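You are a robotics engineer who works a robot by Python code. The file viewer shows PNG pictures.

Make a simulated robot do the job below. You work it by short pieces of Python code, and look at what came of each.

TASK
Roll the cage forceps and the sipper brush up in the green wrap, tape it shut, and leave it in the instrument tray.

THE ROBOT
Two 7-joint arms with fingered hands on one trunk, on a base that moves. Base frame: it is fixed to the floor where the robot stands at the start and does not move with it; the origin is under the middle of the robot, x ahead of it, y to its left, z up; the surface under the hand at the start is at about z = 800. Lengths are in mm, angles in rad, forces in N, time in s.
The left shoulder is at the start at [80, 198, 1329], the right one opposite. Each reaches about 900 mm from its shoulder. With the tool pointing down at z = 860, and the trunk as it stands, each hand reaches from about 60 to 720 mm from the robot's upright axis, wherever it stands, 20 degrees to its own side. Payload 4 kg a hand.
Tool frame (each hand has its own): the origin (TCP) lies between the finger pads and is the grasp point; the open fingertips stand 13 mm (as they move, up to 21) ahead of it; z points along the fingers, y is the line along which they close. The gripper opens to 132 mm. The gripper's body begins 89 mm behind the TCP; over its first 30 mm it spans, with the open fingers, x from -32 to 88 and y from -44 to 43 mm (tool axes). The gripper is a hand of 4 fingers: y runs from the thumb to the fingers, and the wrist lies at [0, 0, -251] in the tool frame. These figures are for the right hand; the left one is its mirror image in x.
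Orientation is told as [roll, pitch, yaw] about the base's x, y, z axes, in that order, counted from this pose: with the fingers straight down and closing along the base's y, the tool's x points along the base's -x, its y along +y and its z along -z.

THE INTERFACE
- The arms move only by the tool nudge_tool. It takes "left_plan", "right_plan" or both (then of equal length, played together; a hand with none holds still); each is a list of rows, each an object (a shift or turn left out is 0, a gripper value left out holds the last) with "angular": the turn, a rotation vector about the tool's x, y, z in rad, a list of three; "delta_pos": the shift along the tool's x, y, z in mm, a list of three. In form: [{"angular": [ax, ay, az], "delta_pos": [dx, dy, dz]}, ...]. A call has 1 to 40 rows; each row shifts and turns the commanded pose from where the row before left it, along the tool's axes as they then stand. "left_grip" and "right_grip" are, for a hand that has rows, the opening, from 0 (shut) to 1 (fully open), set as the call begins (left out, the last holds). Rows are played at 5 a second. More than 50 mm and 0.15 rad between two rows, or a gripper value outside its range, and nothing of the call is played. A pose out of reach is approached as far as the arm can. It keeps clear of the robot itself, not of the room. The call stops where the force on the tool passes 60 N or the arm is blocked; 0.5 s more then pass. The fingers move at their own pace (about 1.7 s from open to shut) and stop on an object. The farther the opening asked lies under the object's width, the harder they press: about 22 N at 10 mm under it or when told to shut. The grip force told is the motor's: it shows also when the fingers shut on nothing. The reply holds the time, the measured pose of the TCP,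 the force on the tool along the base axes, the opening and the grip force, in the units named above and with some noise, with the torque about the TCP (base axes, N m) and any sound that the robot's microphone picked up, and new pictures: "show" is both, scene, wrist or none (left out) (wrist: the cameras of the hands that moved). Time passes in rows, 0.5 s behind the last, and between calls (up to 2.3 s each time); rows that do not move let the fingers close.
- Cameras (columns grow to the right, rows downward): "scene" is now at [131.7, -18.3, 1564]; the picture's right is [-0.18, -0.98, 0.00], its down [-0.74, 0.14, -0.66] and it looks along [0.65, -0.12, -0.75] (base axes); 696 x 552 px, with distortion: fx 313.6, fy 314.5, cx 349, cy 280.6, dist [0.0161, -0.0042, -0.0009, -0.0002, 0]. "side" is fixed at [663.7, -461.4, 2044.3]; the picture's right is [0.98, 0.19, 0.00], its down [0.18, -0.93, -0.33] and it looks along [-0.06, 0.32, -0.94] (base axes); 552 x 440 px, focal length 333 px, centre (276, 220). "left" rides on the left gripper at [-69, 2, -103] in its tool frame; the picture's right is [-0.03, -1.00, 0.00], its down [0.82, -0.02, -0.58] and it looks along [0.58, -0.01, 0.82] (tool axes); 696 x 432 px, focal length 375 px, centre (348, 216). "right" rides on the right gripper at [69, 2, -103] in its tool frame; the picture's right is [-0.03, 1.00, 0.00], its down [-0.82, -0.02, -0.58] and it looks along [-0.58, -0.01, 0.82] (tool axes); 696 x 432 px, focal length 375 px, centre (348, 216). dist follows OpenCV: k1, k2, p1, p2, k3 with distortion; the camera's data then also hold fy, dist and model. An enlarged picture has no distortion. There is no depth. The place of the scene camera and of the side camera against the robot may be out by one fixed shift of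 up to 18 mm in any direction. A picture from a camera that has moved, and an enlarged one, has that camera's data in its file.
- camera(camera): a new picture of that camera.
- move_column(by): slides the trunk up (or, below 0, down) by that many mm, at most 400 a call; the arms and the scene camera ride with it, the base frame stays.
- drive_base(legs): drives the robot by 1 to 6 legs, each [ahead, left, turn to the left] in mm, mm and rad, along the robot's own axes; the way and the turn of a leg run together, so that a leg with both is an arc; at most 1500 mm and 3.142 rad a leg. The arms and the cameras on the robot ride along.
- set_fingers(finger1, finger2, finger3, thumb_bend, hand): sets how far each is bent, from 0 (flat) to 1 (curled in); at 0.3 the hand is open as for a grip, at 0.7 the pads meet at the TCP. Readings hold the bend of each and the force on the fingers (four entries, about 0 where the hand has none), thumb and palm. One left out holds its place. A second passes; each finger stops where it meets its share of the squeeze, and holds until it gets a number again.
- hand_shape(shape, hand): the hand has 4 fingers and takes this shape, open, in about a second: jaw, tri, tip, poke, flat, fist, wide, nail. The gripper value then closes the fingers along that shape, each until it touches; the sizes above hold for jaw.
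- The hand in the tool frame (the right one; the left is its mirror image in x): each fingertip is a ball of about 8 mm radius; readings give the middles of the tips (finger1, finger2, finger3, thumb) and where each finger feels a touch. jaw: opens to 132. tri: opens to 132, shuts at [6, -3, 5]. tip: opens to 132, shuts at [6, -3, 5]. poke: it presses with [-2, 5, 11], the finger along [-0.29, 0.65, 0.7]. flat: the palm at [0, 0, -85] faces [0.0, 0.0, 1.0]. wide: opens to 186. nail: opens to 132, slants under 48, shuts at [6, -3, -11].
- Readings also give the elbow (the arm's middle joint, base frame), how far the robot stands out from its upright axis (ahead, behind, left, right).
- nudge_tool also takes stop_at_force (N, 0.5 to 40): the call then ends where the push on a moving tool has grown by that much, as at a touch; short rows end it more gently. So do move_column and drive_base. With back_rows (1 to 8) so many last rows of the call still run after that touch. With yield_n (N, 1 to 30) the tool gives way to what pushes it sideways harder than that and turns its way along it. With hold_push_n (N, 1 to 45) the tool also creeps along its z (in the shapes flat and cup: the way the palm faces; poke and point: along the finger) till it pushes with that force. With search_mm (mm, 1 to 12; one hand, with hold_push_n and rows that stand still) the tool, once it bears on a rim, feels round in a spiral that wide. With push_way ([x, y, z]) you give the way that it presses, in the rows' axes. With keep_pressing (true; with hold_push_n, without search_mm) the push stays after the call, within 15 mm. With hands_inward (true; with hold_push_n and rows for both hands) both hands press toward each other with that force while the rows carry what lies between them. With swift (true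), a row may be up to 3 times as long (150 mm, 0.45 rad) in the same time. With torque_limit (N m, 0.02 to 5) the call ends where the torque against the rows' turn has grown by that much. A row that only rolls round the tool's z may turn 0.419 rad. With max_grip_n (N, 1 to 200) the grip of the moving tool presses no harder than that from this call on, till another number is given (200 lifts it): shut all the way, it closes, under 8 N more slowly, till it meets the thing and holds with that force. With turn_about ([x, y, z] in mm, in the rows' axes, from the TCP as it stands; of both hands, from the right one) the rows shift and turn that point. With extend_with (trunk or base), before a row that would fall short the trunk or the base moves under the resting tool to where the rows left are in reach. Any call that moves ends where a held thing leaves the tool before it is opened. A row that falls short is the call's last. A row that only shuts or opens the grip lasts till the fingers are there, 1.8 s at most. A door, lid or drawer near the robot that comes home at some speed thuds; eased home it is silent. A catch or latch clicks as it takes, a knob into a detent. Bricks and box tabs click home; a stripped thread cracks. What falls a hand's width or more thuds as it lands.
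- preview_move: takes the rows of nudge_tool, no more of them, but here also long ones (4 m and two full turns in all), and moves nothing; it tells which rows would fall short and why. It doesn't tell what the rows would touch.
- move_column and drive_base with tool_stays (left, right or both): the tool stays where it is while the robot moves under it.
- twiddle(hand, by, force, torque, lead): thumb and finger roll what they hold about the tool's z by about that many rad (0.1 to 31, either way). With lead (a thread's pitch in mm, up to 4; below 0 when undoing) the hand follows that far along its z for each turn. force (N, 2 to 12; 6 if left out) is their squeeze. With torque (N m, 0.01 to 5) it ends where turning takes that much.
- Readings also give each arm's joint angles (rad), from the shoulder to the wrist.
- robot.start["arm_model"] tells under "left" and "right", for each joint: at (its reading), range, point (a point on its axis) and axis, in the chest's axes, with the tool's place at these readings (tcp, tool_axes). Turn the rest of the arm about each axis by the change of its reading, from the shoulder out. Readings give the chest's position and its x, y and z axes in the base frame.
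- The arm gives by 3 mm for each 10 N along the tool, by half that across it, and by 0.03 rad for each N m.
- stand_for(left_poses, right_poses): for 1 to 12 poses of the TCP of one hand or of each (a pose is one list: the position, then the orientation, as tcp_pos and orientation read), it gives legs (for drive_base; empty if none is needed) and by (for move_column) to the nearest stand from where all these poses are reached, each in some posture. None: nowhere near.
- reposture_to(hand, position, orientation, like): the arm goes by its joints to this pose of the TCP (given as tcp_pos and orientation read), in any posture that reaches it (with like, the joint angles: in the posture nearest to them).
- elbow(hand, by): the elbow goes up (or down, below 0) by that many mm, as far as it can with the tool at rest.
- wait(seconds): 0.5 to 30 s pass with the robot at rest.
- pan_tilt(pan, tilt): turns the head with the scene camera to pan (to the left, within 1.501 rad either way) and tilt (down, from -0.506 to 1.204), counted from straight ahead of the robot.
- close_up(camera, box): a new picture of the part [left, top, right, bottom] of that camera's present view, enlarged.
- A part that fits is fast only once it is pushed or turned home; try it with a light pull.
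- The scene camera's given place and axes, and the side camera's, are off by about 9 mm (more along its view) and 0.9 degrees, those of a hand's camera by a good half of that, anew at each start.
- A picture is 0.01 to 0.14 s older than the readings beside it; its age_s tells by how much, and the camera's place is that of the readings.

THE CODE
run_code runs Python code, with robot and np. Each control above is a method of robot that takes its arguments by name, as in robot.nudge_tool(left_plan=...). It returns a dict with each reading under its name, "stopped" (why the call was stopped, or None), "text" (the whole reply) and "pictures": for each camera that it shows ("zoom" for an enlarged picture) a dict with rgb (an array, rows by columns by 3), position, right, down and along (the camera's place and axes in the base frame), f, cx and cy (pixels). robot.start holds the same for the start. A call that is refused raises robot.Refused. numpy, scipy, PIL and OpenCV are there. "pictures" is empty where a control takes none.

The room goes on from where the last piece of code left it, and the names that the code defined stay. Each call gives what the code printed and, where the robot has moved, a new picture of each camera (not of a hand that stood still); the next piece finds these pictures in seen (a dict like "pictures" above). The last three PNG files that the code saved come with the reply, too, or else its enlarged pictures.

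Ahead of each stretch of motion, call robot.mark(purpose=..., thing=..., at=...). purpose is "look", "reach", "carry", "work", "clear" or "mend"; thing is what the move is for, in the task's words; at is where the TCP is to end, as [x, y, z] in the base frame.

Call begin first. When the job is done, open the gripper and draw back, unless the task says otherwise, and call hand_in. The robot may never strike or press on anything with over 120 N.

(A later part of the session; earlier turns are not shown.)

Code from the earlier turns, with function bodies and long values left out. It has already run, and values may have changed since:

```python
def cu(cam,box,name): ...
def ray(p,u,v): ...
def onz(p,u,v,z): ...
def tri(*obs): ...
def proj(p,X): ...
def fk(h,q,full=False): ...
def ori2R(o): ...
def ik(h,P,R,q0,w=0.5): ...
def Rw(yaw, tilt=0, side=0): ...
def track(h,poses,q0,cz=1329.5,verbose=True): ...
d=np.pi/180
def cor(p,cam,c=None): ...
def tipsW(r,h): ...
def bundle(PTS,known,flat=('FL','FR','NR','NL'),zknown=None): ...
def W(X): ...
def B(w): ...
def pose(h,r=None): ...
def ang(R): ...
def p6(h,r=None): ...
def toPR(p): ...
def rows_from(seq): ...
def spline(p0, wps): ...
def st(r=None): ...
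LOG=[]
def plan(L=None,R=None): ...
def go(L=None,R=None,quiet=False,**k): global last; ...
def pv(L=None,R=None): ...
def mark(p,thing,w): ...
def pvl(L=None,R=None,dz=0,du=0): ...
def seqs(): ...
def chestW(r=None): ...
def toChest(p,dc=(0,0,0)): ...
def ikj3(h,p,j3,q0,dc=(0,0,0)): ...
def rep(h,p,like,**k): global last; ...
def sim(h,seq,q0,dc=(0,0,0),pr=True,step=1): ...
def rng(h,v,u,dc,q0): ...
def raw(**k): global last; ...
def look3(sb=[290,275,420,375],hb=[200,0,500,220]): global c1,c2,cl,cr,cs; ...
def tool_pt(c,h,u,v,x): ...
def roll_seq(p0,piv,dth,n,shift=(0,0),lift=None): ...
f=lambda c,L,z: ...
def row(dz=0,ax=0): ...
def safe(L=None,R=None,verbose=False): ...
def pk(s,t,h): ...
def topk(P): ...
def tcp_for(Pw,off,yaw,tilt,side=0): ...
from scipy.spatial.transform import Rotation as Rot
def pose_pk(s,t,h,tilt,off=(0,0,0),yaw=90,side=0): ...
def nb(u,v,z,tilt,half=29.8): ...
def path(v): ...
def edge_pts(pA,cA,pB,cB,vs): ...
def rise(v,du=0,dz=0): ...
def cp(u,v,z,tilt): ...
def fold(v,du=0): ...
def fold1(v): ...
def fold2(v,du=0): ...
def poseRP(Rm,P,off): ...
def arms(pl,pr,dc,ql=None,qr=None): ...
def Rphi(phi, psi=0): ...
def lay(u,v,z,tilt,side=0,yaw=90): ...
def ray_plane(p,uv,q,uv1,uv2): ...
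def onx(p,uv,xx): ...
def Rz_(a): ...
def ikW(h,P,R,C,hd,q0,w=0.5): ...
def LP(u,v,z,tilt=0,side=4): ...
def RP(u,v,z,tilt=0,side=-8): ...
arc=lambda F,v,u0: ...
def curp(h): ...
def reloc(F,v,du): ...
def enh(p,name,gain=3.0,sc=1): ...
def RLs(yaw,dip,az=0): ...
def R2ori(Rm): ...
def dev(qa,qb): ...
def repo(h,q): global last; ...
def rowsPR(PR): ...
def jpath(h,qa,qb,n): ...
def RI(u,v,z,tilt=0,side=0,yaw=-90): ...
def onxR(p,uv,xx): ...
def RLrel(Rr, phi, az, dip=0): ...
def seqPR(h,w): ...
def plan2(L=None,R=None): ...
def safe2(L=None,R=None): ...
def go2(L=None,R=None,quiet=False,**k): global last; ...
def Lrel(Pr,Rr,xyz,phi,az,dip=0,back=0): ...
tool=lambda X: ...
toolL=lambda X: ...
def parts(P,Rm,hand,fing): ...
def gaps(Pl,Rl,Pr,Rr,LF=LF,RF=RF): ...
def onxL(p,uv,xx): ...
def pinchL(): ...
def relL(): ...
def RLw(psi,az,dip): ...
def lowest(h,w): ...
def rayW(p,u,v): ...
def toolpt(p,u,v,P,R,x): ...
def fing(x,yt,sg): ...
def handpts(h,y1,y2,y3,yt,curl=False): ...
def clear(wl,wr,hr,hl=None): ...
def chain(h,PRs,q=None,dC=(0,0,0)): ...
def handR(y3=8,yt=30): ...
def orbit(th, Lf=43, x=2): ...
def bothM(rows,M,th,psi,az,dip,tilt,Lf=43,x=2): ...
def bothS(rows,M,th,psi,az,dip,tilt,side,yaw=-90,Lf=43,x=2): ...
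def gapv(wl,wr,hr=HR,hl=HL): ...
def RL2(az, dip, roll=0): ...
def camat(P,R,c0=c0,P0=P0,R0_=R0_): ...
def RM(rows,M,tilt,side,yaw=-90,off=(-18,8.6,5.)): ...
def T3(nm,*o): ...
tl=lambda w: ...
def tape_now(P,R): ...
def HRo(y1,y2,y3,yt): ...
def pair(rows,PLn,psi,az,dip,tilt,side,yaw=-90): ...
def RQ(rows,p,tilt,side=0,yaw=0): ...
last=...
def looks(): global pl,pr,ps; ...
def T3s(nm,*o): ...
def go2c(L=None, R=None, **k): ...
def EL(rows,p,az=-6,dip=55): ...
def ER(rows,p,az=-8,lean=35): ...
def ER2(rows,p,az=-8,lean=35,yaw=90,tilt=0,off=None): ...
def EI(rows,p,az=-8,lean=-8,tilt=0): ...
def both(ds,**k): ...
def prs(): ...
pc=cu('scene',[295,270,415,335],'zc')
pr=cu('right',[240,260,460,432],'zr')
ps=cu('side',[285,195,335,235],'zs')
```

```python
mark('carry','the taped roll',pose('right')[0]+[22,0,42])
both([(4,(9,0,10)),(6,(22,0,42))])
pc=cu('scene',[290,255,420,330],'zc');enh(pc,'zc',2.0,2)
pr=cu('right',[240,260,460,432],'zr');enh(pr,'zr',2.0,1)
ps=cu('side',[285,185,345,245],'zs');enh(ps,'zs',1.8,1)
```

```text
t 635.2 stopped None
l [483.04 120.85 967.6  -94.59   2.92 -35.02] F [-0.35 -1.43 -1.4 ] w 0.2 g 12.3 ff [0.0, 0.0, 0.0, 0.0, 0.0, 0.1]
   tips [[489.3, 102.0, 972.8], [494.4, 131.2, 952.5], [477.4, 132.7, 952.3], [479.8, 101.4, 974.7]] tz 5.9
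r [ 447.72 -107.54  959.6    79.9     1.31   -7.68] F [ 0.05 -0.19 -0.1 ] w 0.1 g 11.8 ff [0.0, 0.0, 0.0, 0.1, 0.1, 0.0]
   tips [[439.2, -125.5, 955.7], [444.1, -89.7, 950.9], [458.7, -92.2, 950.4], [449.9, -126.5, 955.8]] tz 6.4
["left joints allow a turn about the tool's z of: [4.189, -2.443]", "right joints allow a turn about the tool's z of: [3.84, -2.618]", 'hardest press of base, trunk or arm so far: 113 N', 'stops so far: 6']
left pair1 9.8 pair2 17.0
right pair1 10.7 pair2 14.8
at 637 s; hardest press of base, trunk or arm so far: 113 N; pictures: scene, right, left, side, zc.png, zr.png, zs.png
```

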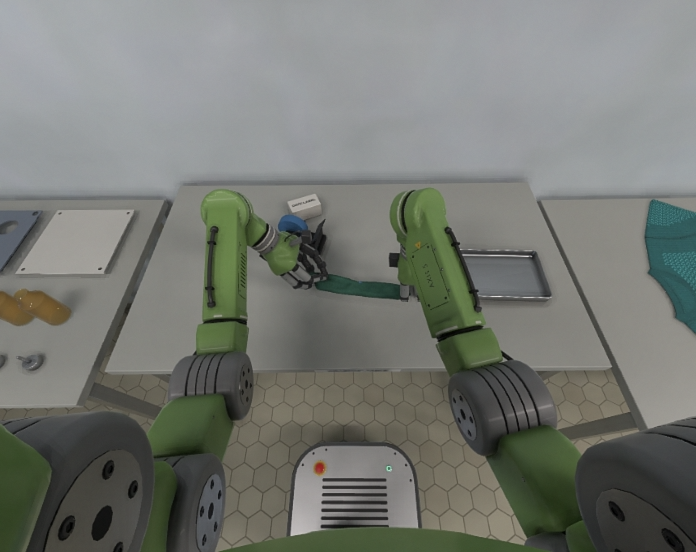

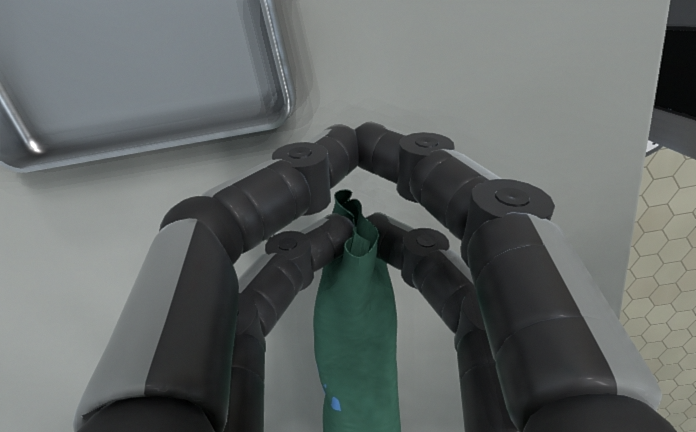

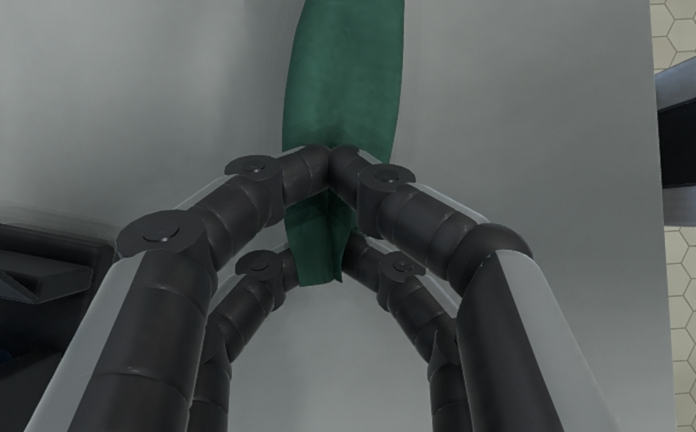

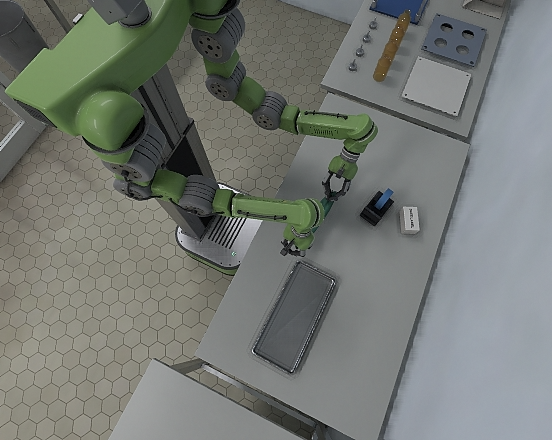

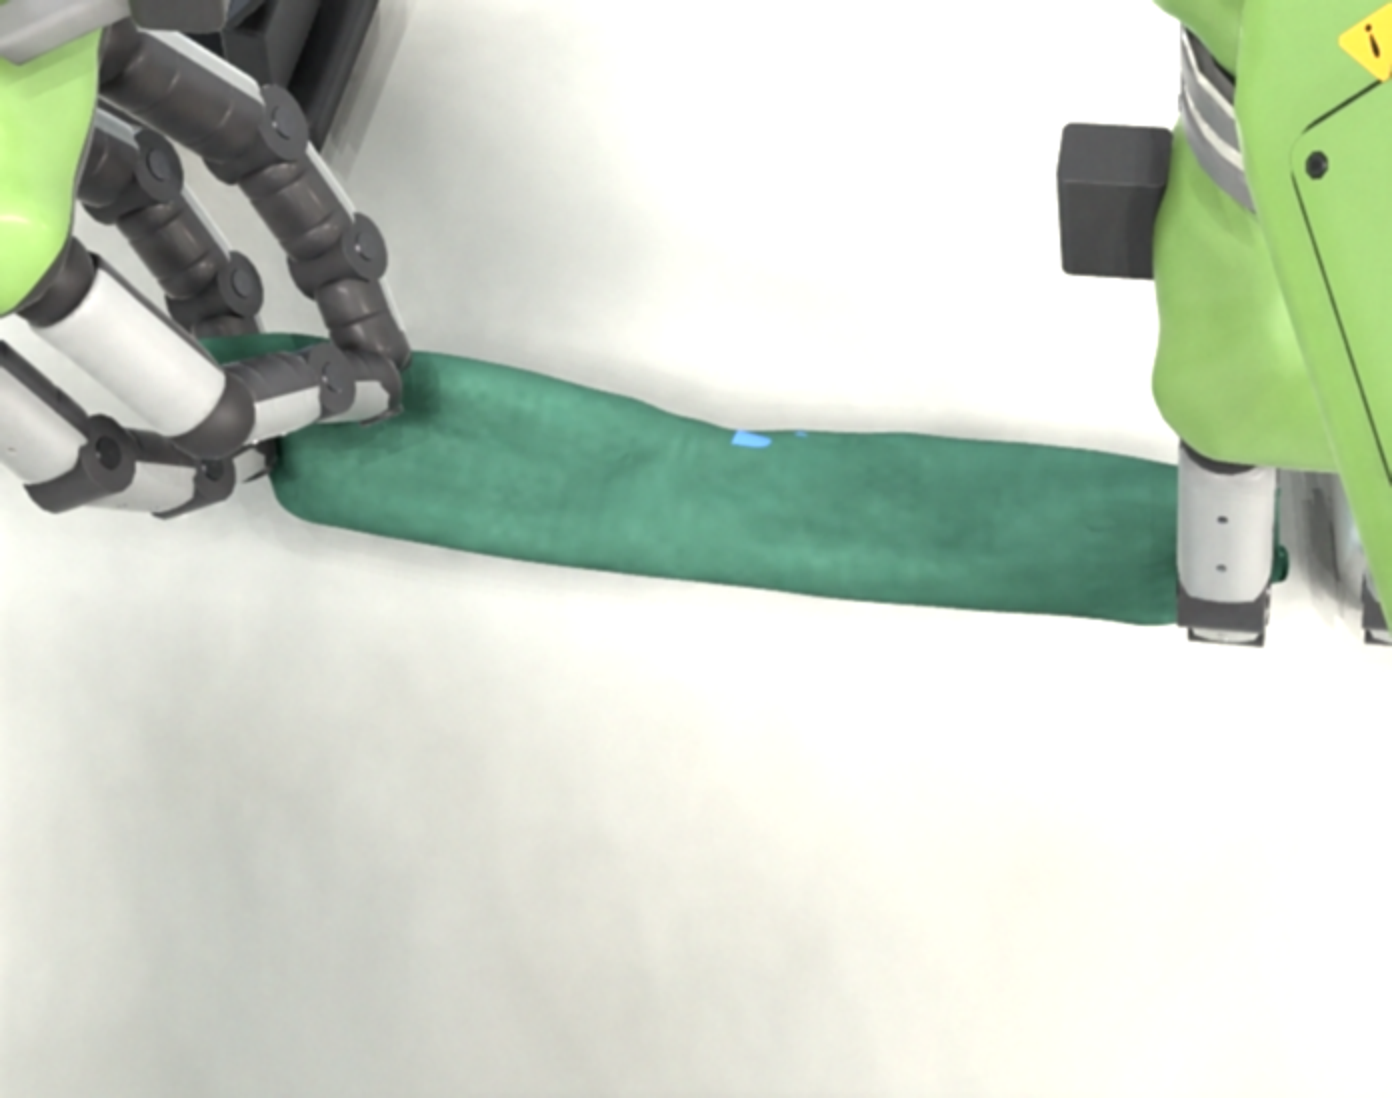

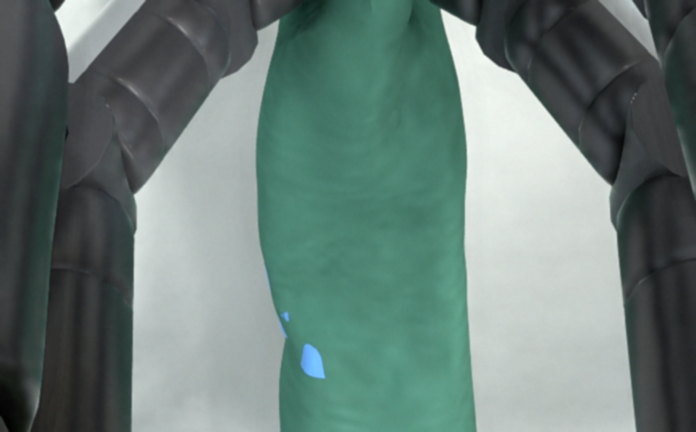

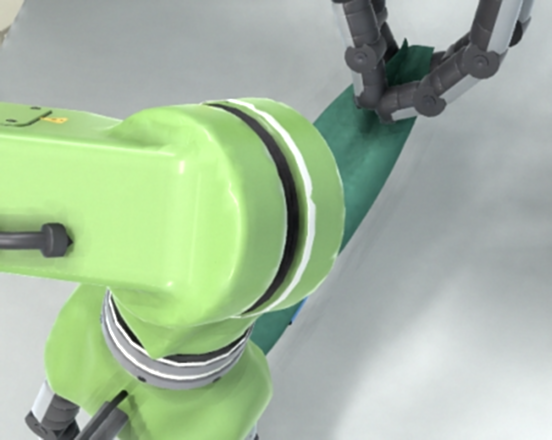

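```python
mark('carry','the taped roll to the instrument tray',pose('right')[0]+[0,-260,0])
last=robot.drive_base(legs=[[0,-260,0]]);LOG.append(last);st();prs();print(chestW());print(last['text'])
```

```text
t 639.5 stopped None
l [ 484.02 -140.    968.1   -94.71    2.95  -35.19] F [-0.29  0.34 -0.1 ] w 0.2 g 11.8 ff [0.1, 0.1, 0.1, 0.0, 0.1, 0.1]
   tips [[490.3, -158.8, 973.3], [495.4, -129.7, 953.0], [478.4, -128.2, 952.8], [480.7, -159.4, 975.2]] tz 5.9
r [ 447.51 -367.77  960.2    79.78    1.33   -7.74] F [-0.06  0.61 -0.8 ] w 0.1 g 12.0 ff [0.0, 0.0, 0.0, 0.0, 0.1, 0.0]
   tips [[438.9, -385.8, 956.3], [443.9, -349.9, 951.5], [458.5, -352.5, 951.0], [449.6, -386.7, 956.5]] tz 6.4
['hardest press of base, trunk or arm so far: 113 N', 'stops so far: 6']
left pair1 9.8 pair2 17.0
right pair1 10.7 pair2 14.8
(array([ -27.98, -229.57, 1386.6 ]), array([[ 1.,  0.,  0.],
       [-0.,  1.,  0.],
       [-0., -0.,  1.]]))
t: 639.5
left_tcp_pos: [682.8, -204.0, 968.1]
left_orientation: [-0.005, -0.616, -1.891]
left_ft_force: [-0.2, 0.4, -0.1]
left_moment: [-0.02, 0.01, 0.0]
left_gripper_width: 0.2
left_grip_force: 11.8
left_shape: jaw
left_bend: [0.69, 0.68, 0.71, 0.7]
left_finger forces: [0.1, 0.1, 0.1, 0.0, 0.1, 0.1]
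left_fingertips: [[-18.0, 7.5, 6.3], [17.7, 10.7, 5.9], [18.2, -6.3, 5.9], [-20.1, -2.0, 5.5]]
left_joint angles: [0.089, -0.031, 0.82, 1.059, 1.564, -2.417, 0.963]
left_elbow: [429.0, -19.8, 1126.7]
right_tcp_pos: [589.8, -415.1, 960.2]
right_orientation: [-0.001, 0.137, 1.138]
right_ft_force: [0.1, 0.6, -0.8]
right_moment: [-0.02, 0.01, 0.03]
right_gripper_width: 0.1
right_grip_force: 12.0
right_shape: jaw
right_bend: [0.71, 0.7, 0.69, 0.7]
right_finger forces: [0.0, 0.0, 0.0, 0.0, 0.1, 0.0]
right_fingertips: [[18.5, 5.3, 6.5], [-18.0, 6.7, 6.3], [-18.1, -8.1, 6.8], [17.6, -5.4, 6.2]]
right_joint angles: [-0.232, -0.353, 1.419, 0.719, 2.155, 2.323, -0.48]
right_elbow: [298.3, -379.7, 1177.0]
trunk travel left (down, up): [-796.0, 44.0]
robot x, y, heading: [158.7, -167.2, -0.252]
stands out: [584.0, 275.0, 299.0, 275.0]
chest position: [164.8, -161.0, 1386.6]
chest axes: [[0.9672, -0.2539, -0.0022], [0.2539, 0.9672, -0.0033], [0.003, 0.0026, 1.0]]
head pan, tilt: [0.0, 0.998]
hardest press of base, trunk or arm so far: 113 N
stops so far: 6
at 640 s; hardest press of base, trunk or arm so far: 113 N; pictures: scene, right, left, side
```

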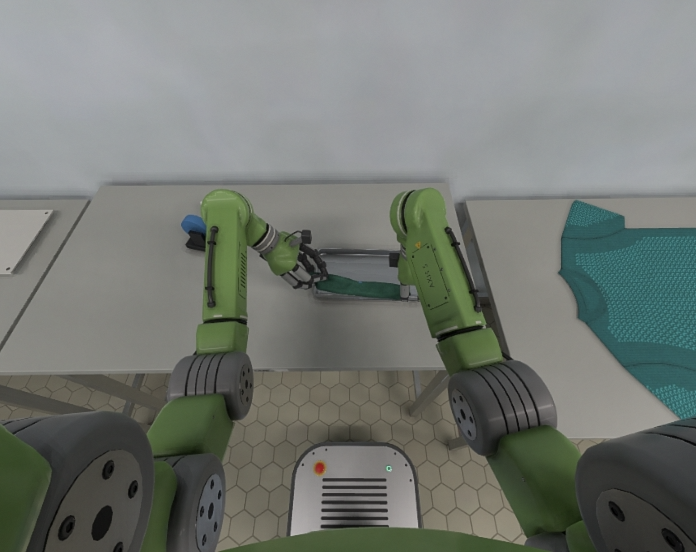

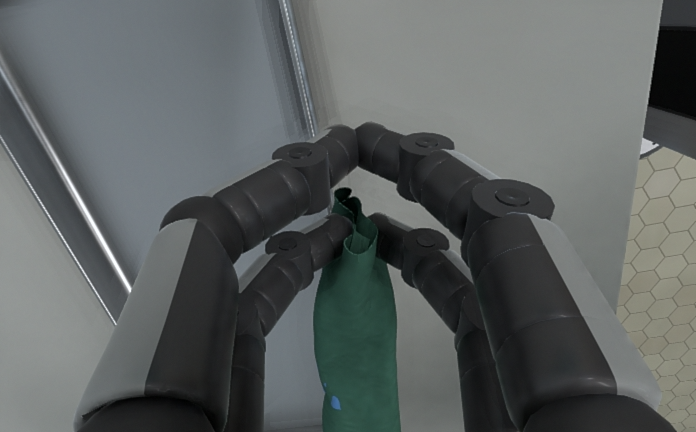

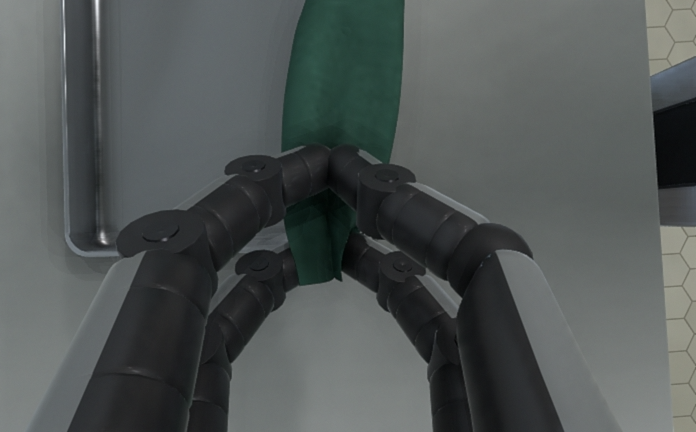

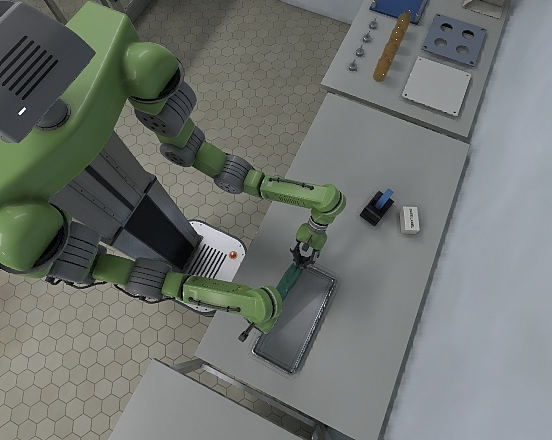

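```python
cr=cor(seen['right'],'right');cl=cor(seen['left'],'left')
print('L far rim outer',f(cl,[(62,0),(65,235)],905),'left end rim outer',f(cl,[(85,256),(115,257),(250,251)],905))
print('R near rim outer',f(cr,[(293,0),(317,130)],905),'far rim outer',f(cr,[(0,135),(115,325)],905))
TL=W(tipsW(last,'left'));TR=W(tipsW(last,'right'))
pl0=(TL[1]+TL[2])/2;pr0=(TR[1]+TR[2])/2;print(pl0,pr0,np.linalg.norm(pl0-pr0),np.degrees(np.arctan2(-(pl0-pr0)[0],(pl0-pr0)[1])))
def rigid(rows,mid,az,dz=(0,0)):
    # both hands as one: middle of the two pinches to mid, the line between them turned to az (deg)
    m0=(pl0+pr0)/2;a0=np.arctan2(-(pl0-pr0)[0],(pl0-pr0)[1]);Q=Rot.from_euler('z',az*d-a0).as_matrix();out=[]
    for (P,Rr),e in zip(PS0,dz): out.append((rows,Q@(P-m0)+np.array(mid,float)+[0,0,e],Q@Rr))
    return out
PS0=[pose('left'),pose('right')]
a=rigid(9,(535,-289,948),-2);b=rigid(8,(543,-289,903),-2)
Lw=[a[0],b[0]];Rw_=[a[1],b[1]]
print(safe2(Lw,Rw_),lowest('left',Lw))
for h,w in (('left',rigid(1,(543,-289,894),-2)[0]),('right',rigid(1,(543,-289,894),-2)[1])):
    for y in (7,25):
        n,p,r=handpts(h,y,y,y,y);A=w[1]+p@w[2].T
        cs=np.array([(477,-131),(466,-464),(613,-471),(623,-135)],float);rim=[]
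        for i in range(4):
            for t in np.linspace(0,1,60): rim.append(np.r_[cs[i]+(cs[(i+1)%4]-cs[i])*t,902])
        rim=np.array(rim);D=np.linalg.norm(A[:,None]-rim[None],axis=2).min(1)-r-4
        print(h,y,D.min().round(1),n[D.argmin()],A[D.argmin()].round(0))
```

```text
L far rim outer [[613.0, -261.0], [618.0, -144.0]] left end rim outer [[609.0, -133.0], [594.0, -131.0], [527.0, -130.0]]
R near rim outer [[461.0, -436.0], [464.0, -383.0]] far rim outer [[612.0, -411.0], [619.0, -288.0]]
[ 486.91 -128.93  952.9 ] [ 451.19 -351.17  951.25] 225.10320759859982 -9.130631369352074
left err 0.0 J3y 197 [-0.02  0.24  0.52  0.92  1.26 -1.98  0.78]
right err 0.0 J3y 195 [-0.09  0.12  1.    0.51  2.34  2.02 -0.54]
True [1116. 1116. 1116. 1116. 1115. 1115. 1114. 1114. 1113. 1112. 1110. 1107. 1102. 1097. 1090. 1083. 1075. 1067.]
left 7 14.8 f21 [ 568. -158.  919.]
left 25 13.9 f21 [ 582. -156.  920.]
right 7 18.3 th2 [ 546. -437.  903.]
right 25 18.2 th2 [ 563. -438.  903.]
at 642 s; hardest press of base, trunk or arm so far: 113 N; pictures: scene, side
```

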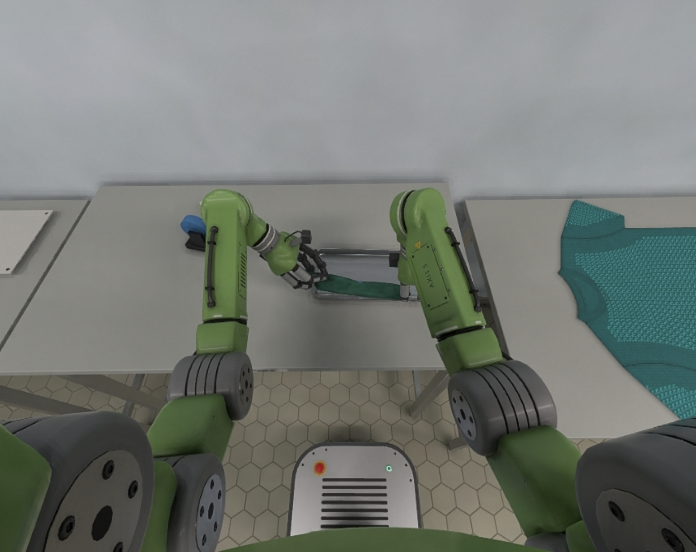

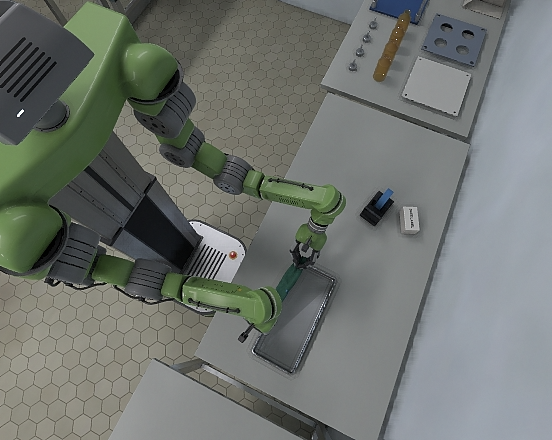

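```python
ws=[rigid(9,(508,-286,947),-2.5),rigid(5,(521,-290,918),-2),rigid(7,(542,-290,897),-2)]
Lw=[w[0] for w in ws];Rw_=[w[1] for w in ws]
S1=seqPR('left',Lw);S2=seqPR('right',Rw_)
oL=PS0[0][1].T@(pl0-PS0[0][0]);oR=PS0[1][1].T@(pr0-PS0[1][0])
print([round(float(np.linalg.norm(a[0]+a[1]@oL-b[0]-b[1]@oR)),1) for a,b in zip(S1,S2)])
mark('carry','the taped roll into the instrument tray',Rw_[-1][1])
if safe2(Lw,Rw_): go2(Lw,Rw_);prs()
pc=cu('scene',[290,235,450,315],'zc');enh(pc,'zc',1.6,2)
ps=cu('side',[240,250,360,385],'zs');enh(ps,'zs',1.6,2)
```

```text
[225.1, 224.9, 224.8, 224.8, 224.8, 224.9, 225.0, 225.0, 225.1, 225.1, 225.1, 225.1, 225.1, 225.1, 225.1, 225.1, 225.1, 225.1, 225.1, 225.1, 225.1, 225.1]
left err 0.0 J3y 197 [-0.02  0.25  0.51  0.91  1.25 -1.96  0.76]
right err 0.0 J3y 195 [-0.09  0.12  0.99  0.51  2.35  2.   -0.53]
t 648.4 stopped None
l [ 543.59 -190.26  912.4   -86.06   -2.22  -35.06] F [-0.01  0.82  0.1 ] w 0.2 g 12.1 ff [0.0, 0.1, 0.0, 0.1, 0.0, 0.0]
   tips [[552.1, -208.2, 917.6], [553.6, -178.6, 897.4], [536.6, -179.1, 897.1], [542.7, -209.9, 919.5]] tz 5.9
r [ 536.33 -423.18  904.9    87.03    0.63   -7.71] F [-0.72 -0.81  0.  ] w 0.1 g 12.0 ff [0.1, 0.0, 0.0, 0.0, 0.1, 0.0]
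   tips [[530.0, -442.1, 901.0], [530.5, -405.9, 896.3], [545.3, -406.6, 895.7], [540.8, -441.7, 901.1]] tz 6.4
["left joints allow a turn about the tool's z of: [3.84, -2.443]", "right joints allow a turn about the tool's z of: [3.665, -2.618]", 'hardest press of base, trunk or arm so far: 113 N', 'stops so far: 6']
left pair1 9.8 pair2 17.0
right pair1 10.7 pair2 14.8
at 650 s; hardest press of base, trunk or arm so far: 113 N; pictures: scene, right, left, side, zc.png, zs.png
```

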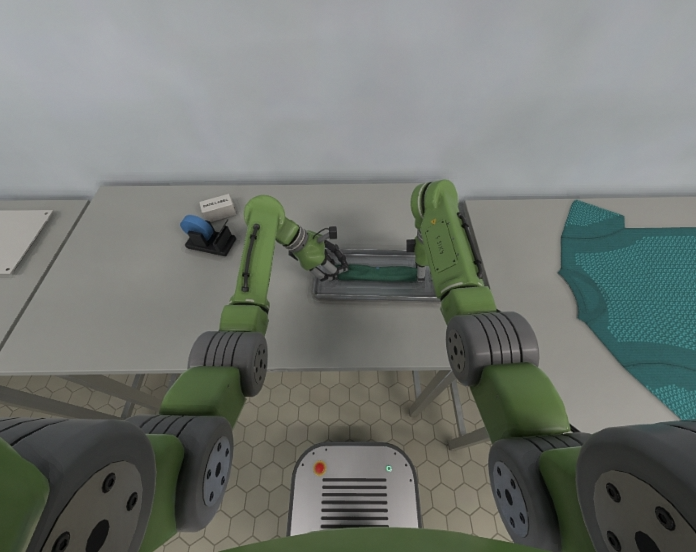

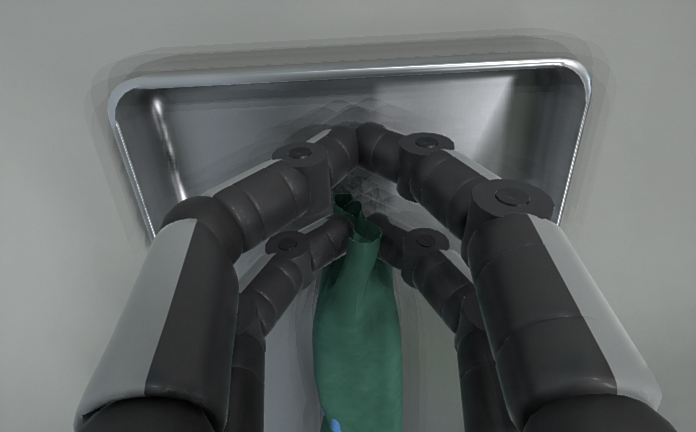

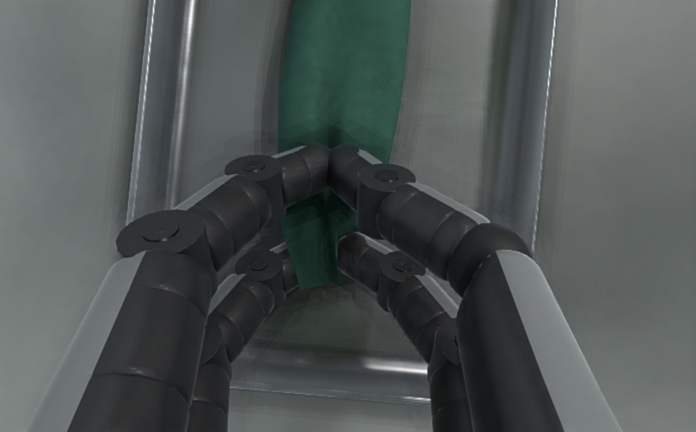

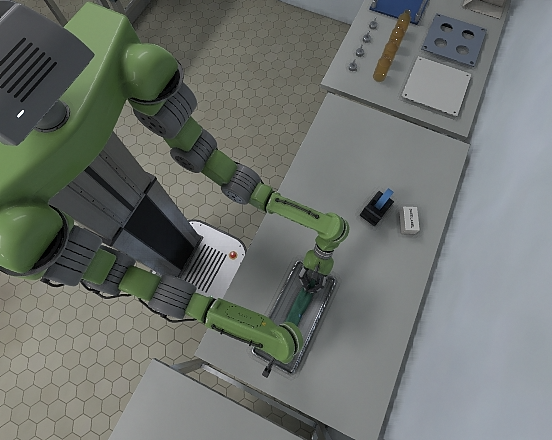

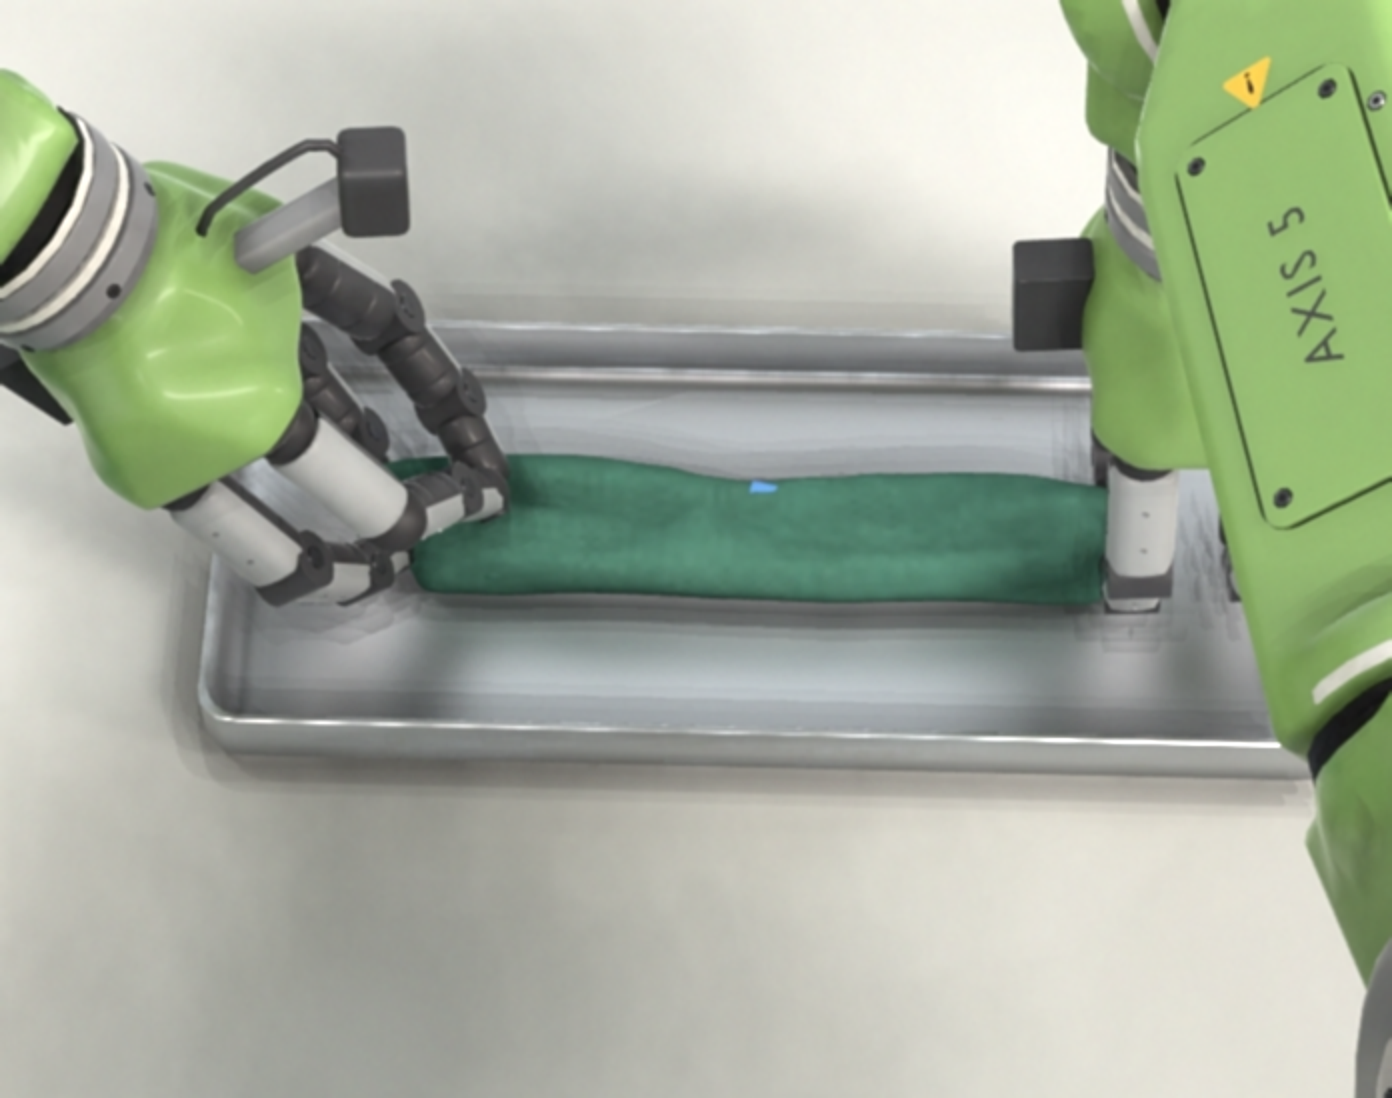

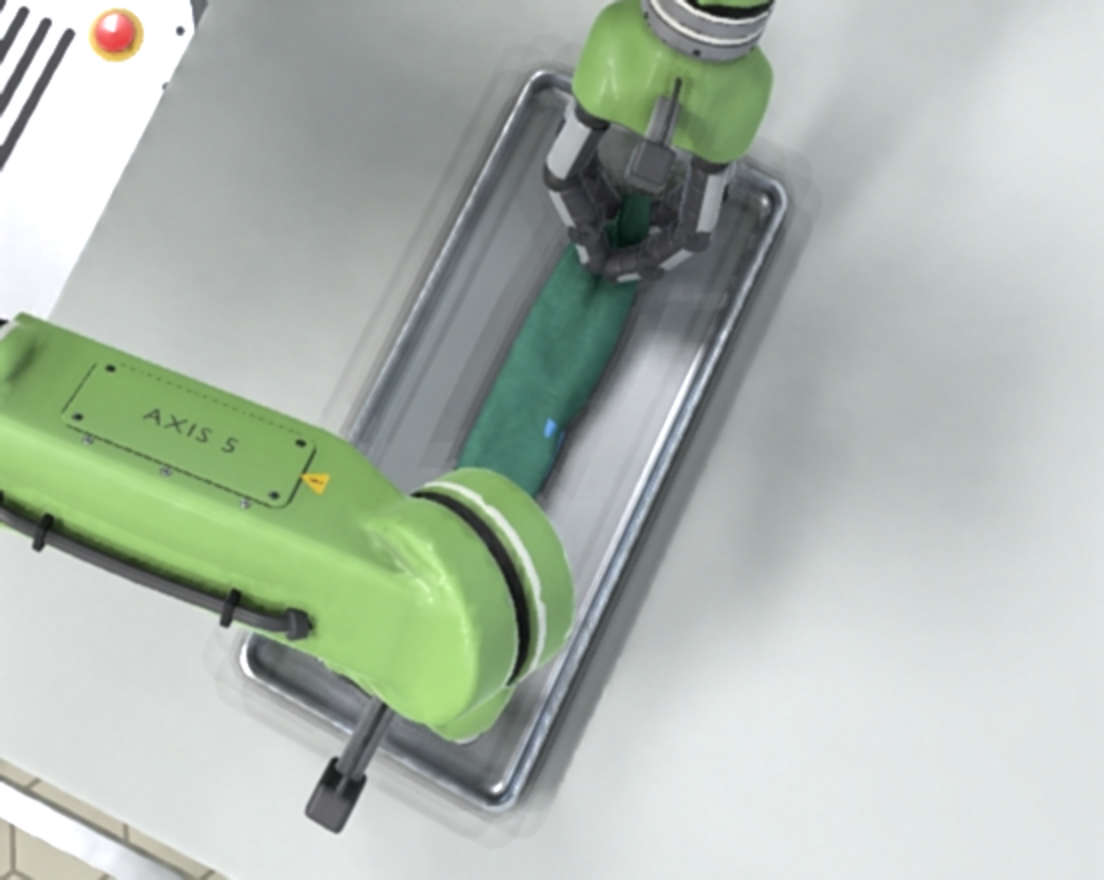

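```python
(Pl,Rl),(Pr,Rr_)=pose('left'),pose('right')
mark('clear','the taped roll',Pr+[0,0,40])
Lw=[(4,Pl+[0,0,0.3],Rl),(6,Pl+[0,14,42],Rl)];Rw_=[(4,Pr+[0,0,0.3],Rr_),(6,Pr+[0,-3,42],Rr_)]
if safe2(Lw,Rw_): go2c(Lw,Rw_,left_grip=0.47,right_grip=0.47)
pc=cu('scene',[300,235,440,315],'zc');enh(pc,'zc',1.6,2)
pr=cu('right',[250,140,470,432],'zr');enh(pr,'zr',2.0,2)
pl=cu('left',[230,0,470,320],'zl');enh(pl,'zl',2.2,2)
```

```text
left err 0.0 J3y 197 [ 0.01  0.19  0.64  0.94  1.34 -2.11  0.88]
right err 0.0 J3y 195 [-0.08  0.09  1.11  0.5   2.27  2.13 -0.62]
t 653.6 stopped None
l [ 544.31 -176.42  955.4   -85.98   -2.36  -35.05] F [-0.65 -0.27 -0.5 ] w 62.4 g 0.0 ff [0.0, 0.0, 0.0, 0.0, 0.0, 0.0]
   tips [[585.0, -192.2, 961.9], [582.1, -162.7, 940.9], [504.6, -166.6, 940.9], [505.7, -196.9, 962.0]] tz 5.1
r [ 536.86 -426.77  945.9    87.05    0.52   -7.83] F [0.19 0.46 0.3 ] w 62.2 g 0.0 ff [0.1, 0.0, 0.0, 0.0, 0.1, 0.0]
   tips [[496.3, -443.4, 943.4], [498.9, -408.0, 939.1], [576.6, -411.5, 938.2], [575.0, -447.6, 943.6]] tz 4.9
["left joints allow a turn about the tool's z of: [4.014, -2.269]", "right joints allow a turn about the tool's z of: [3.84, -2.443]", 'hardest press of base, trunk or arm so far: 113 N', 'stops so far: 6']
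at 654 s; hardest press of base, trunk or arm so far: 113 N; pictures: scene, right, left, side, zc.png, zr.png, zl.png
```

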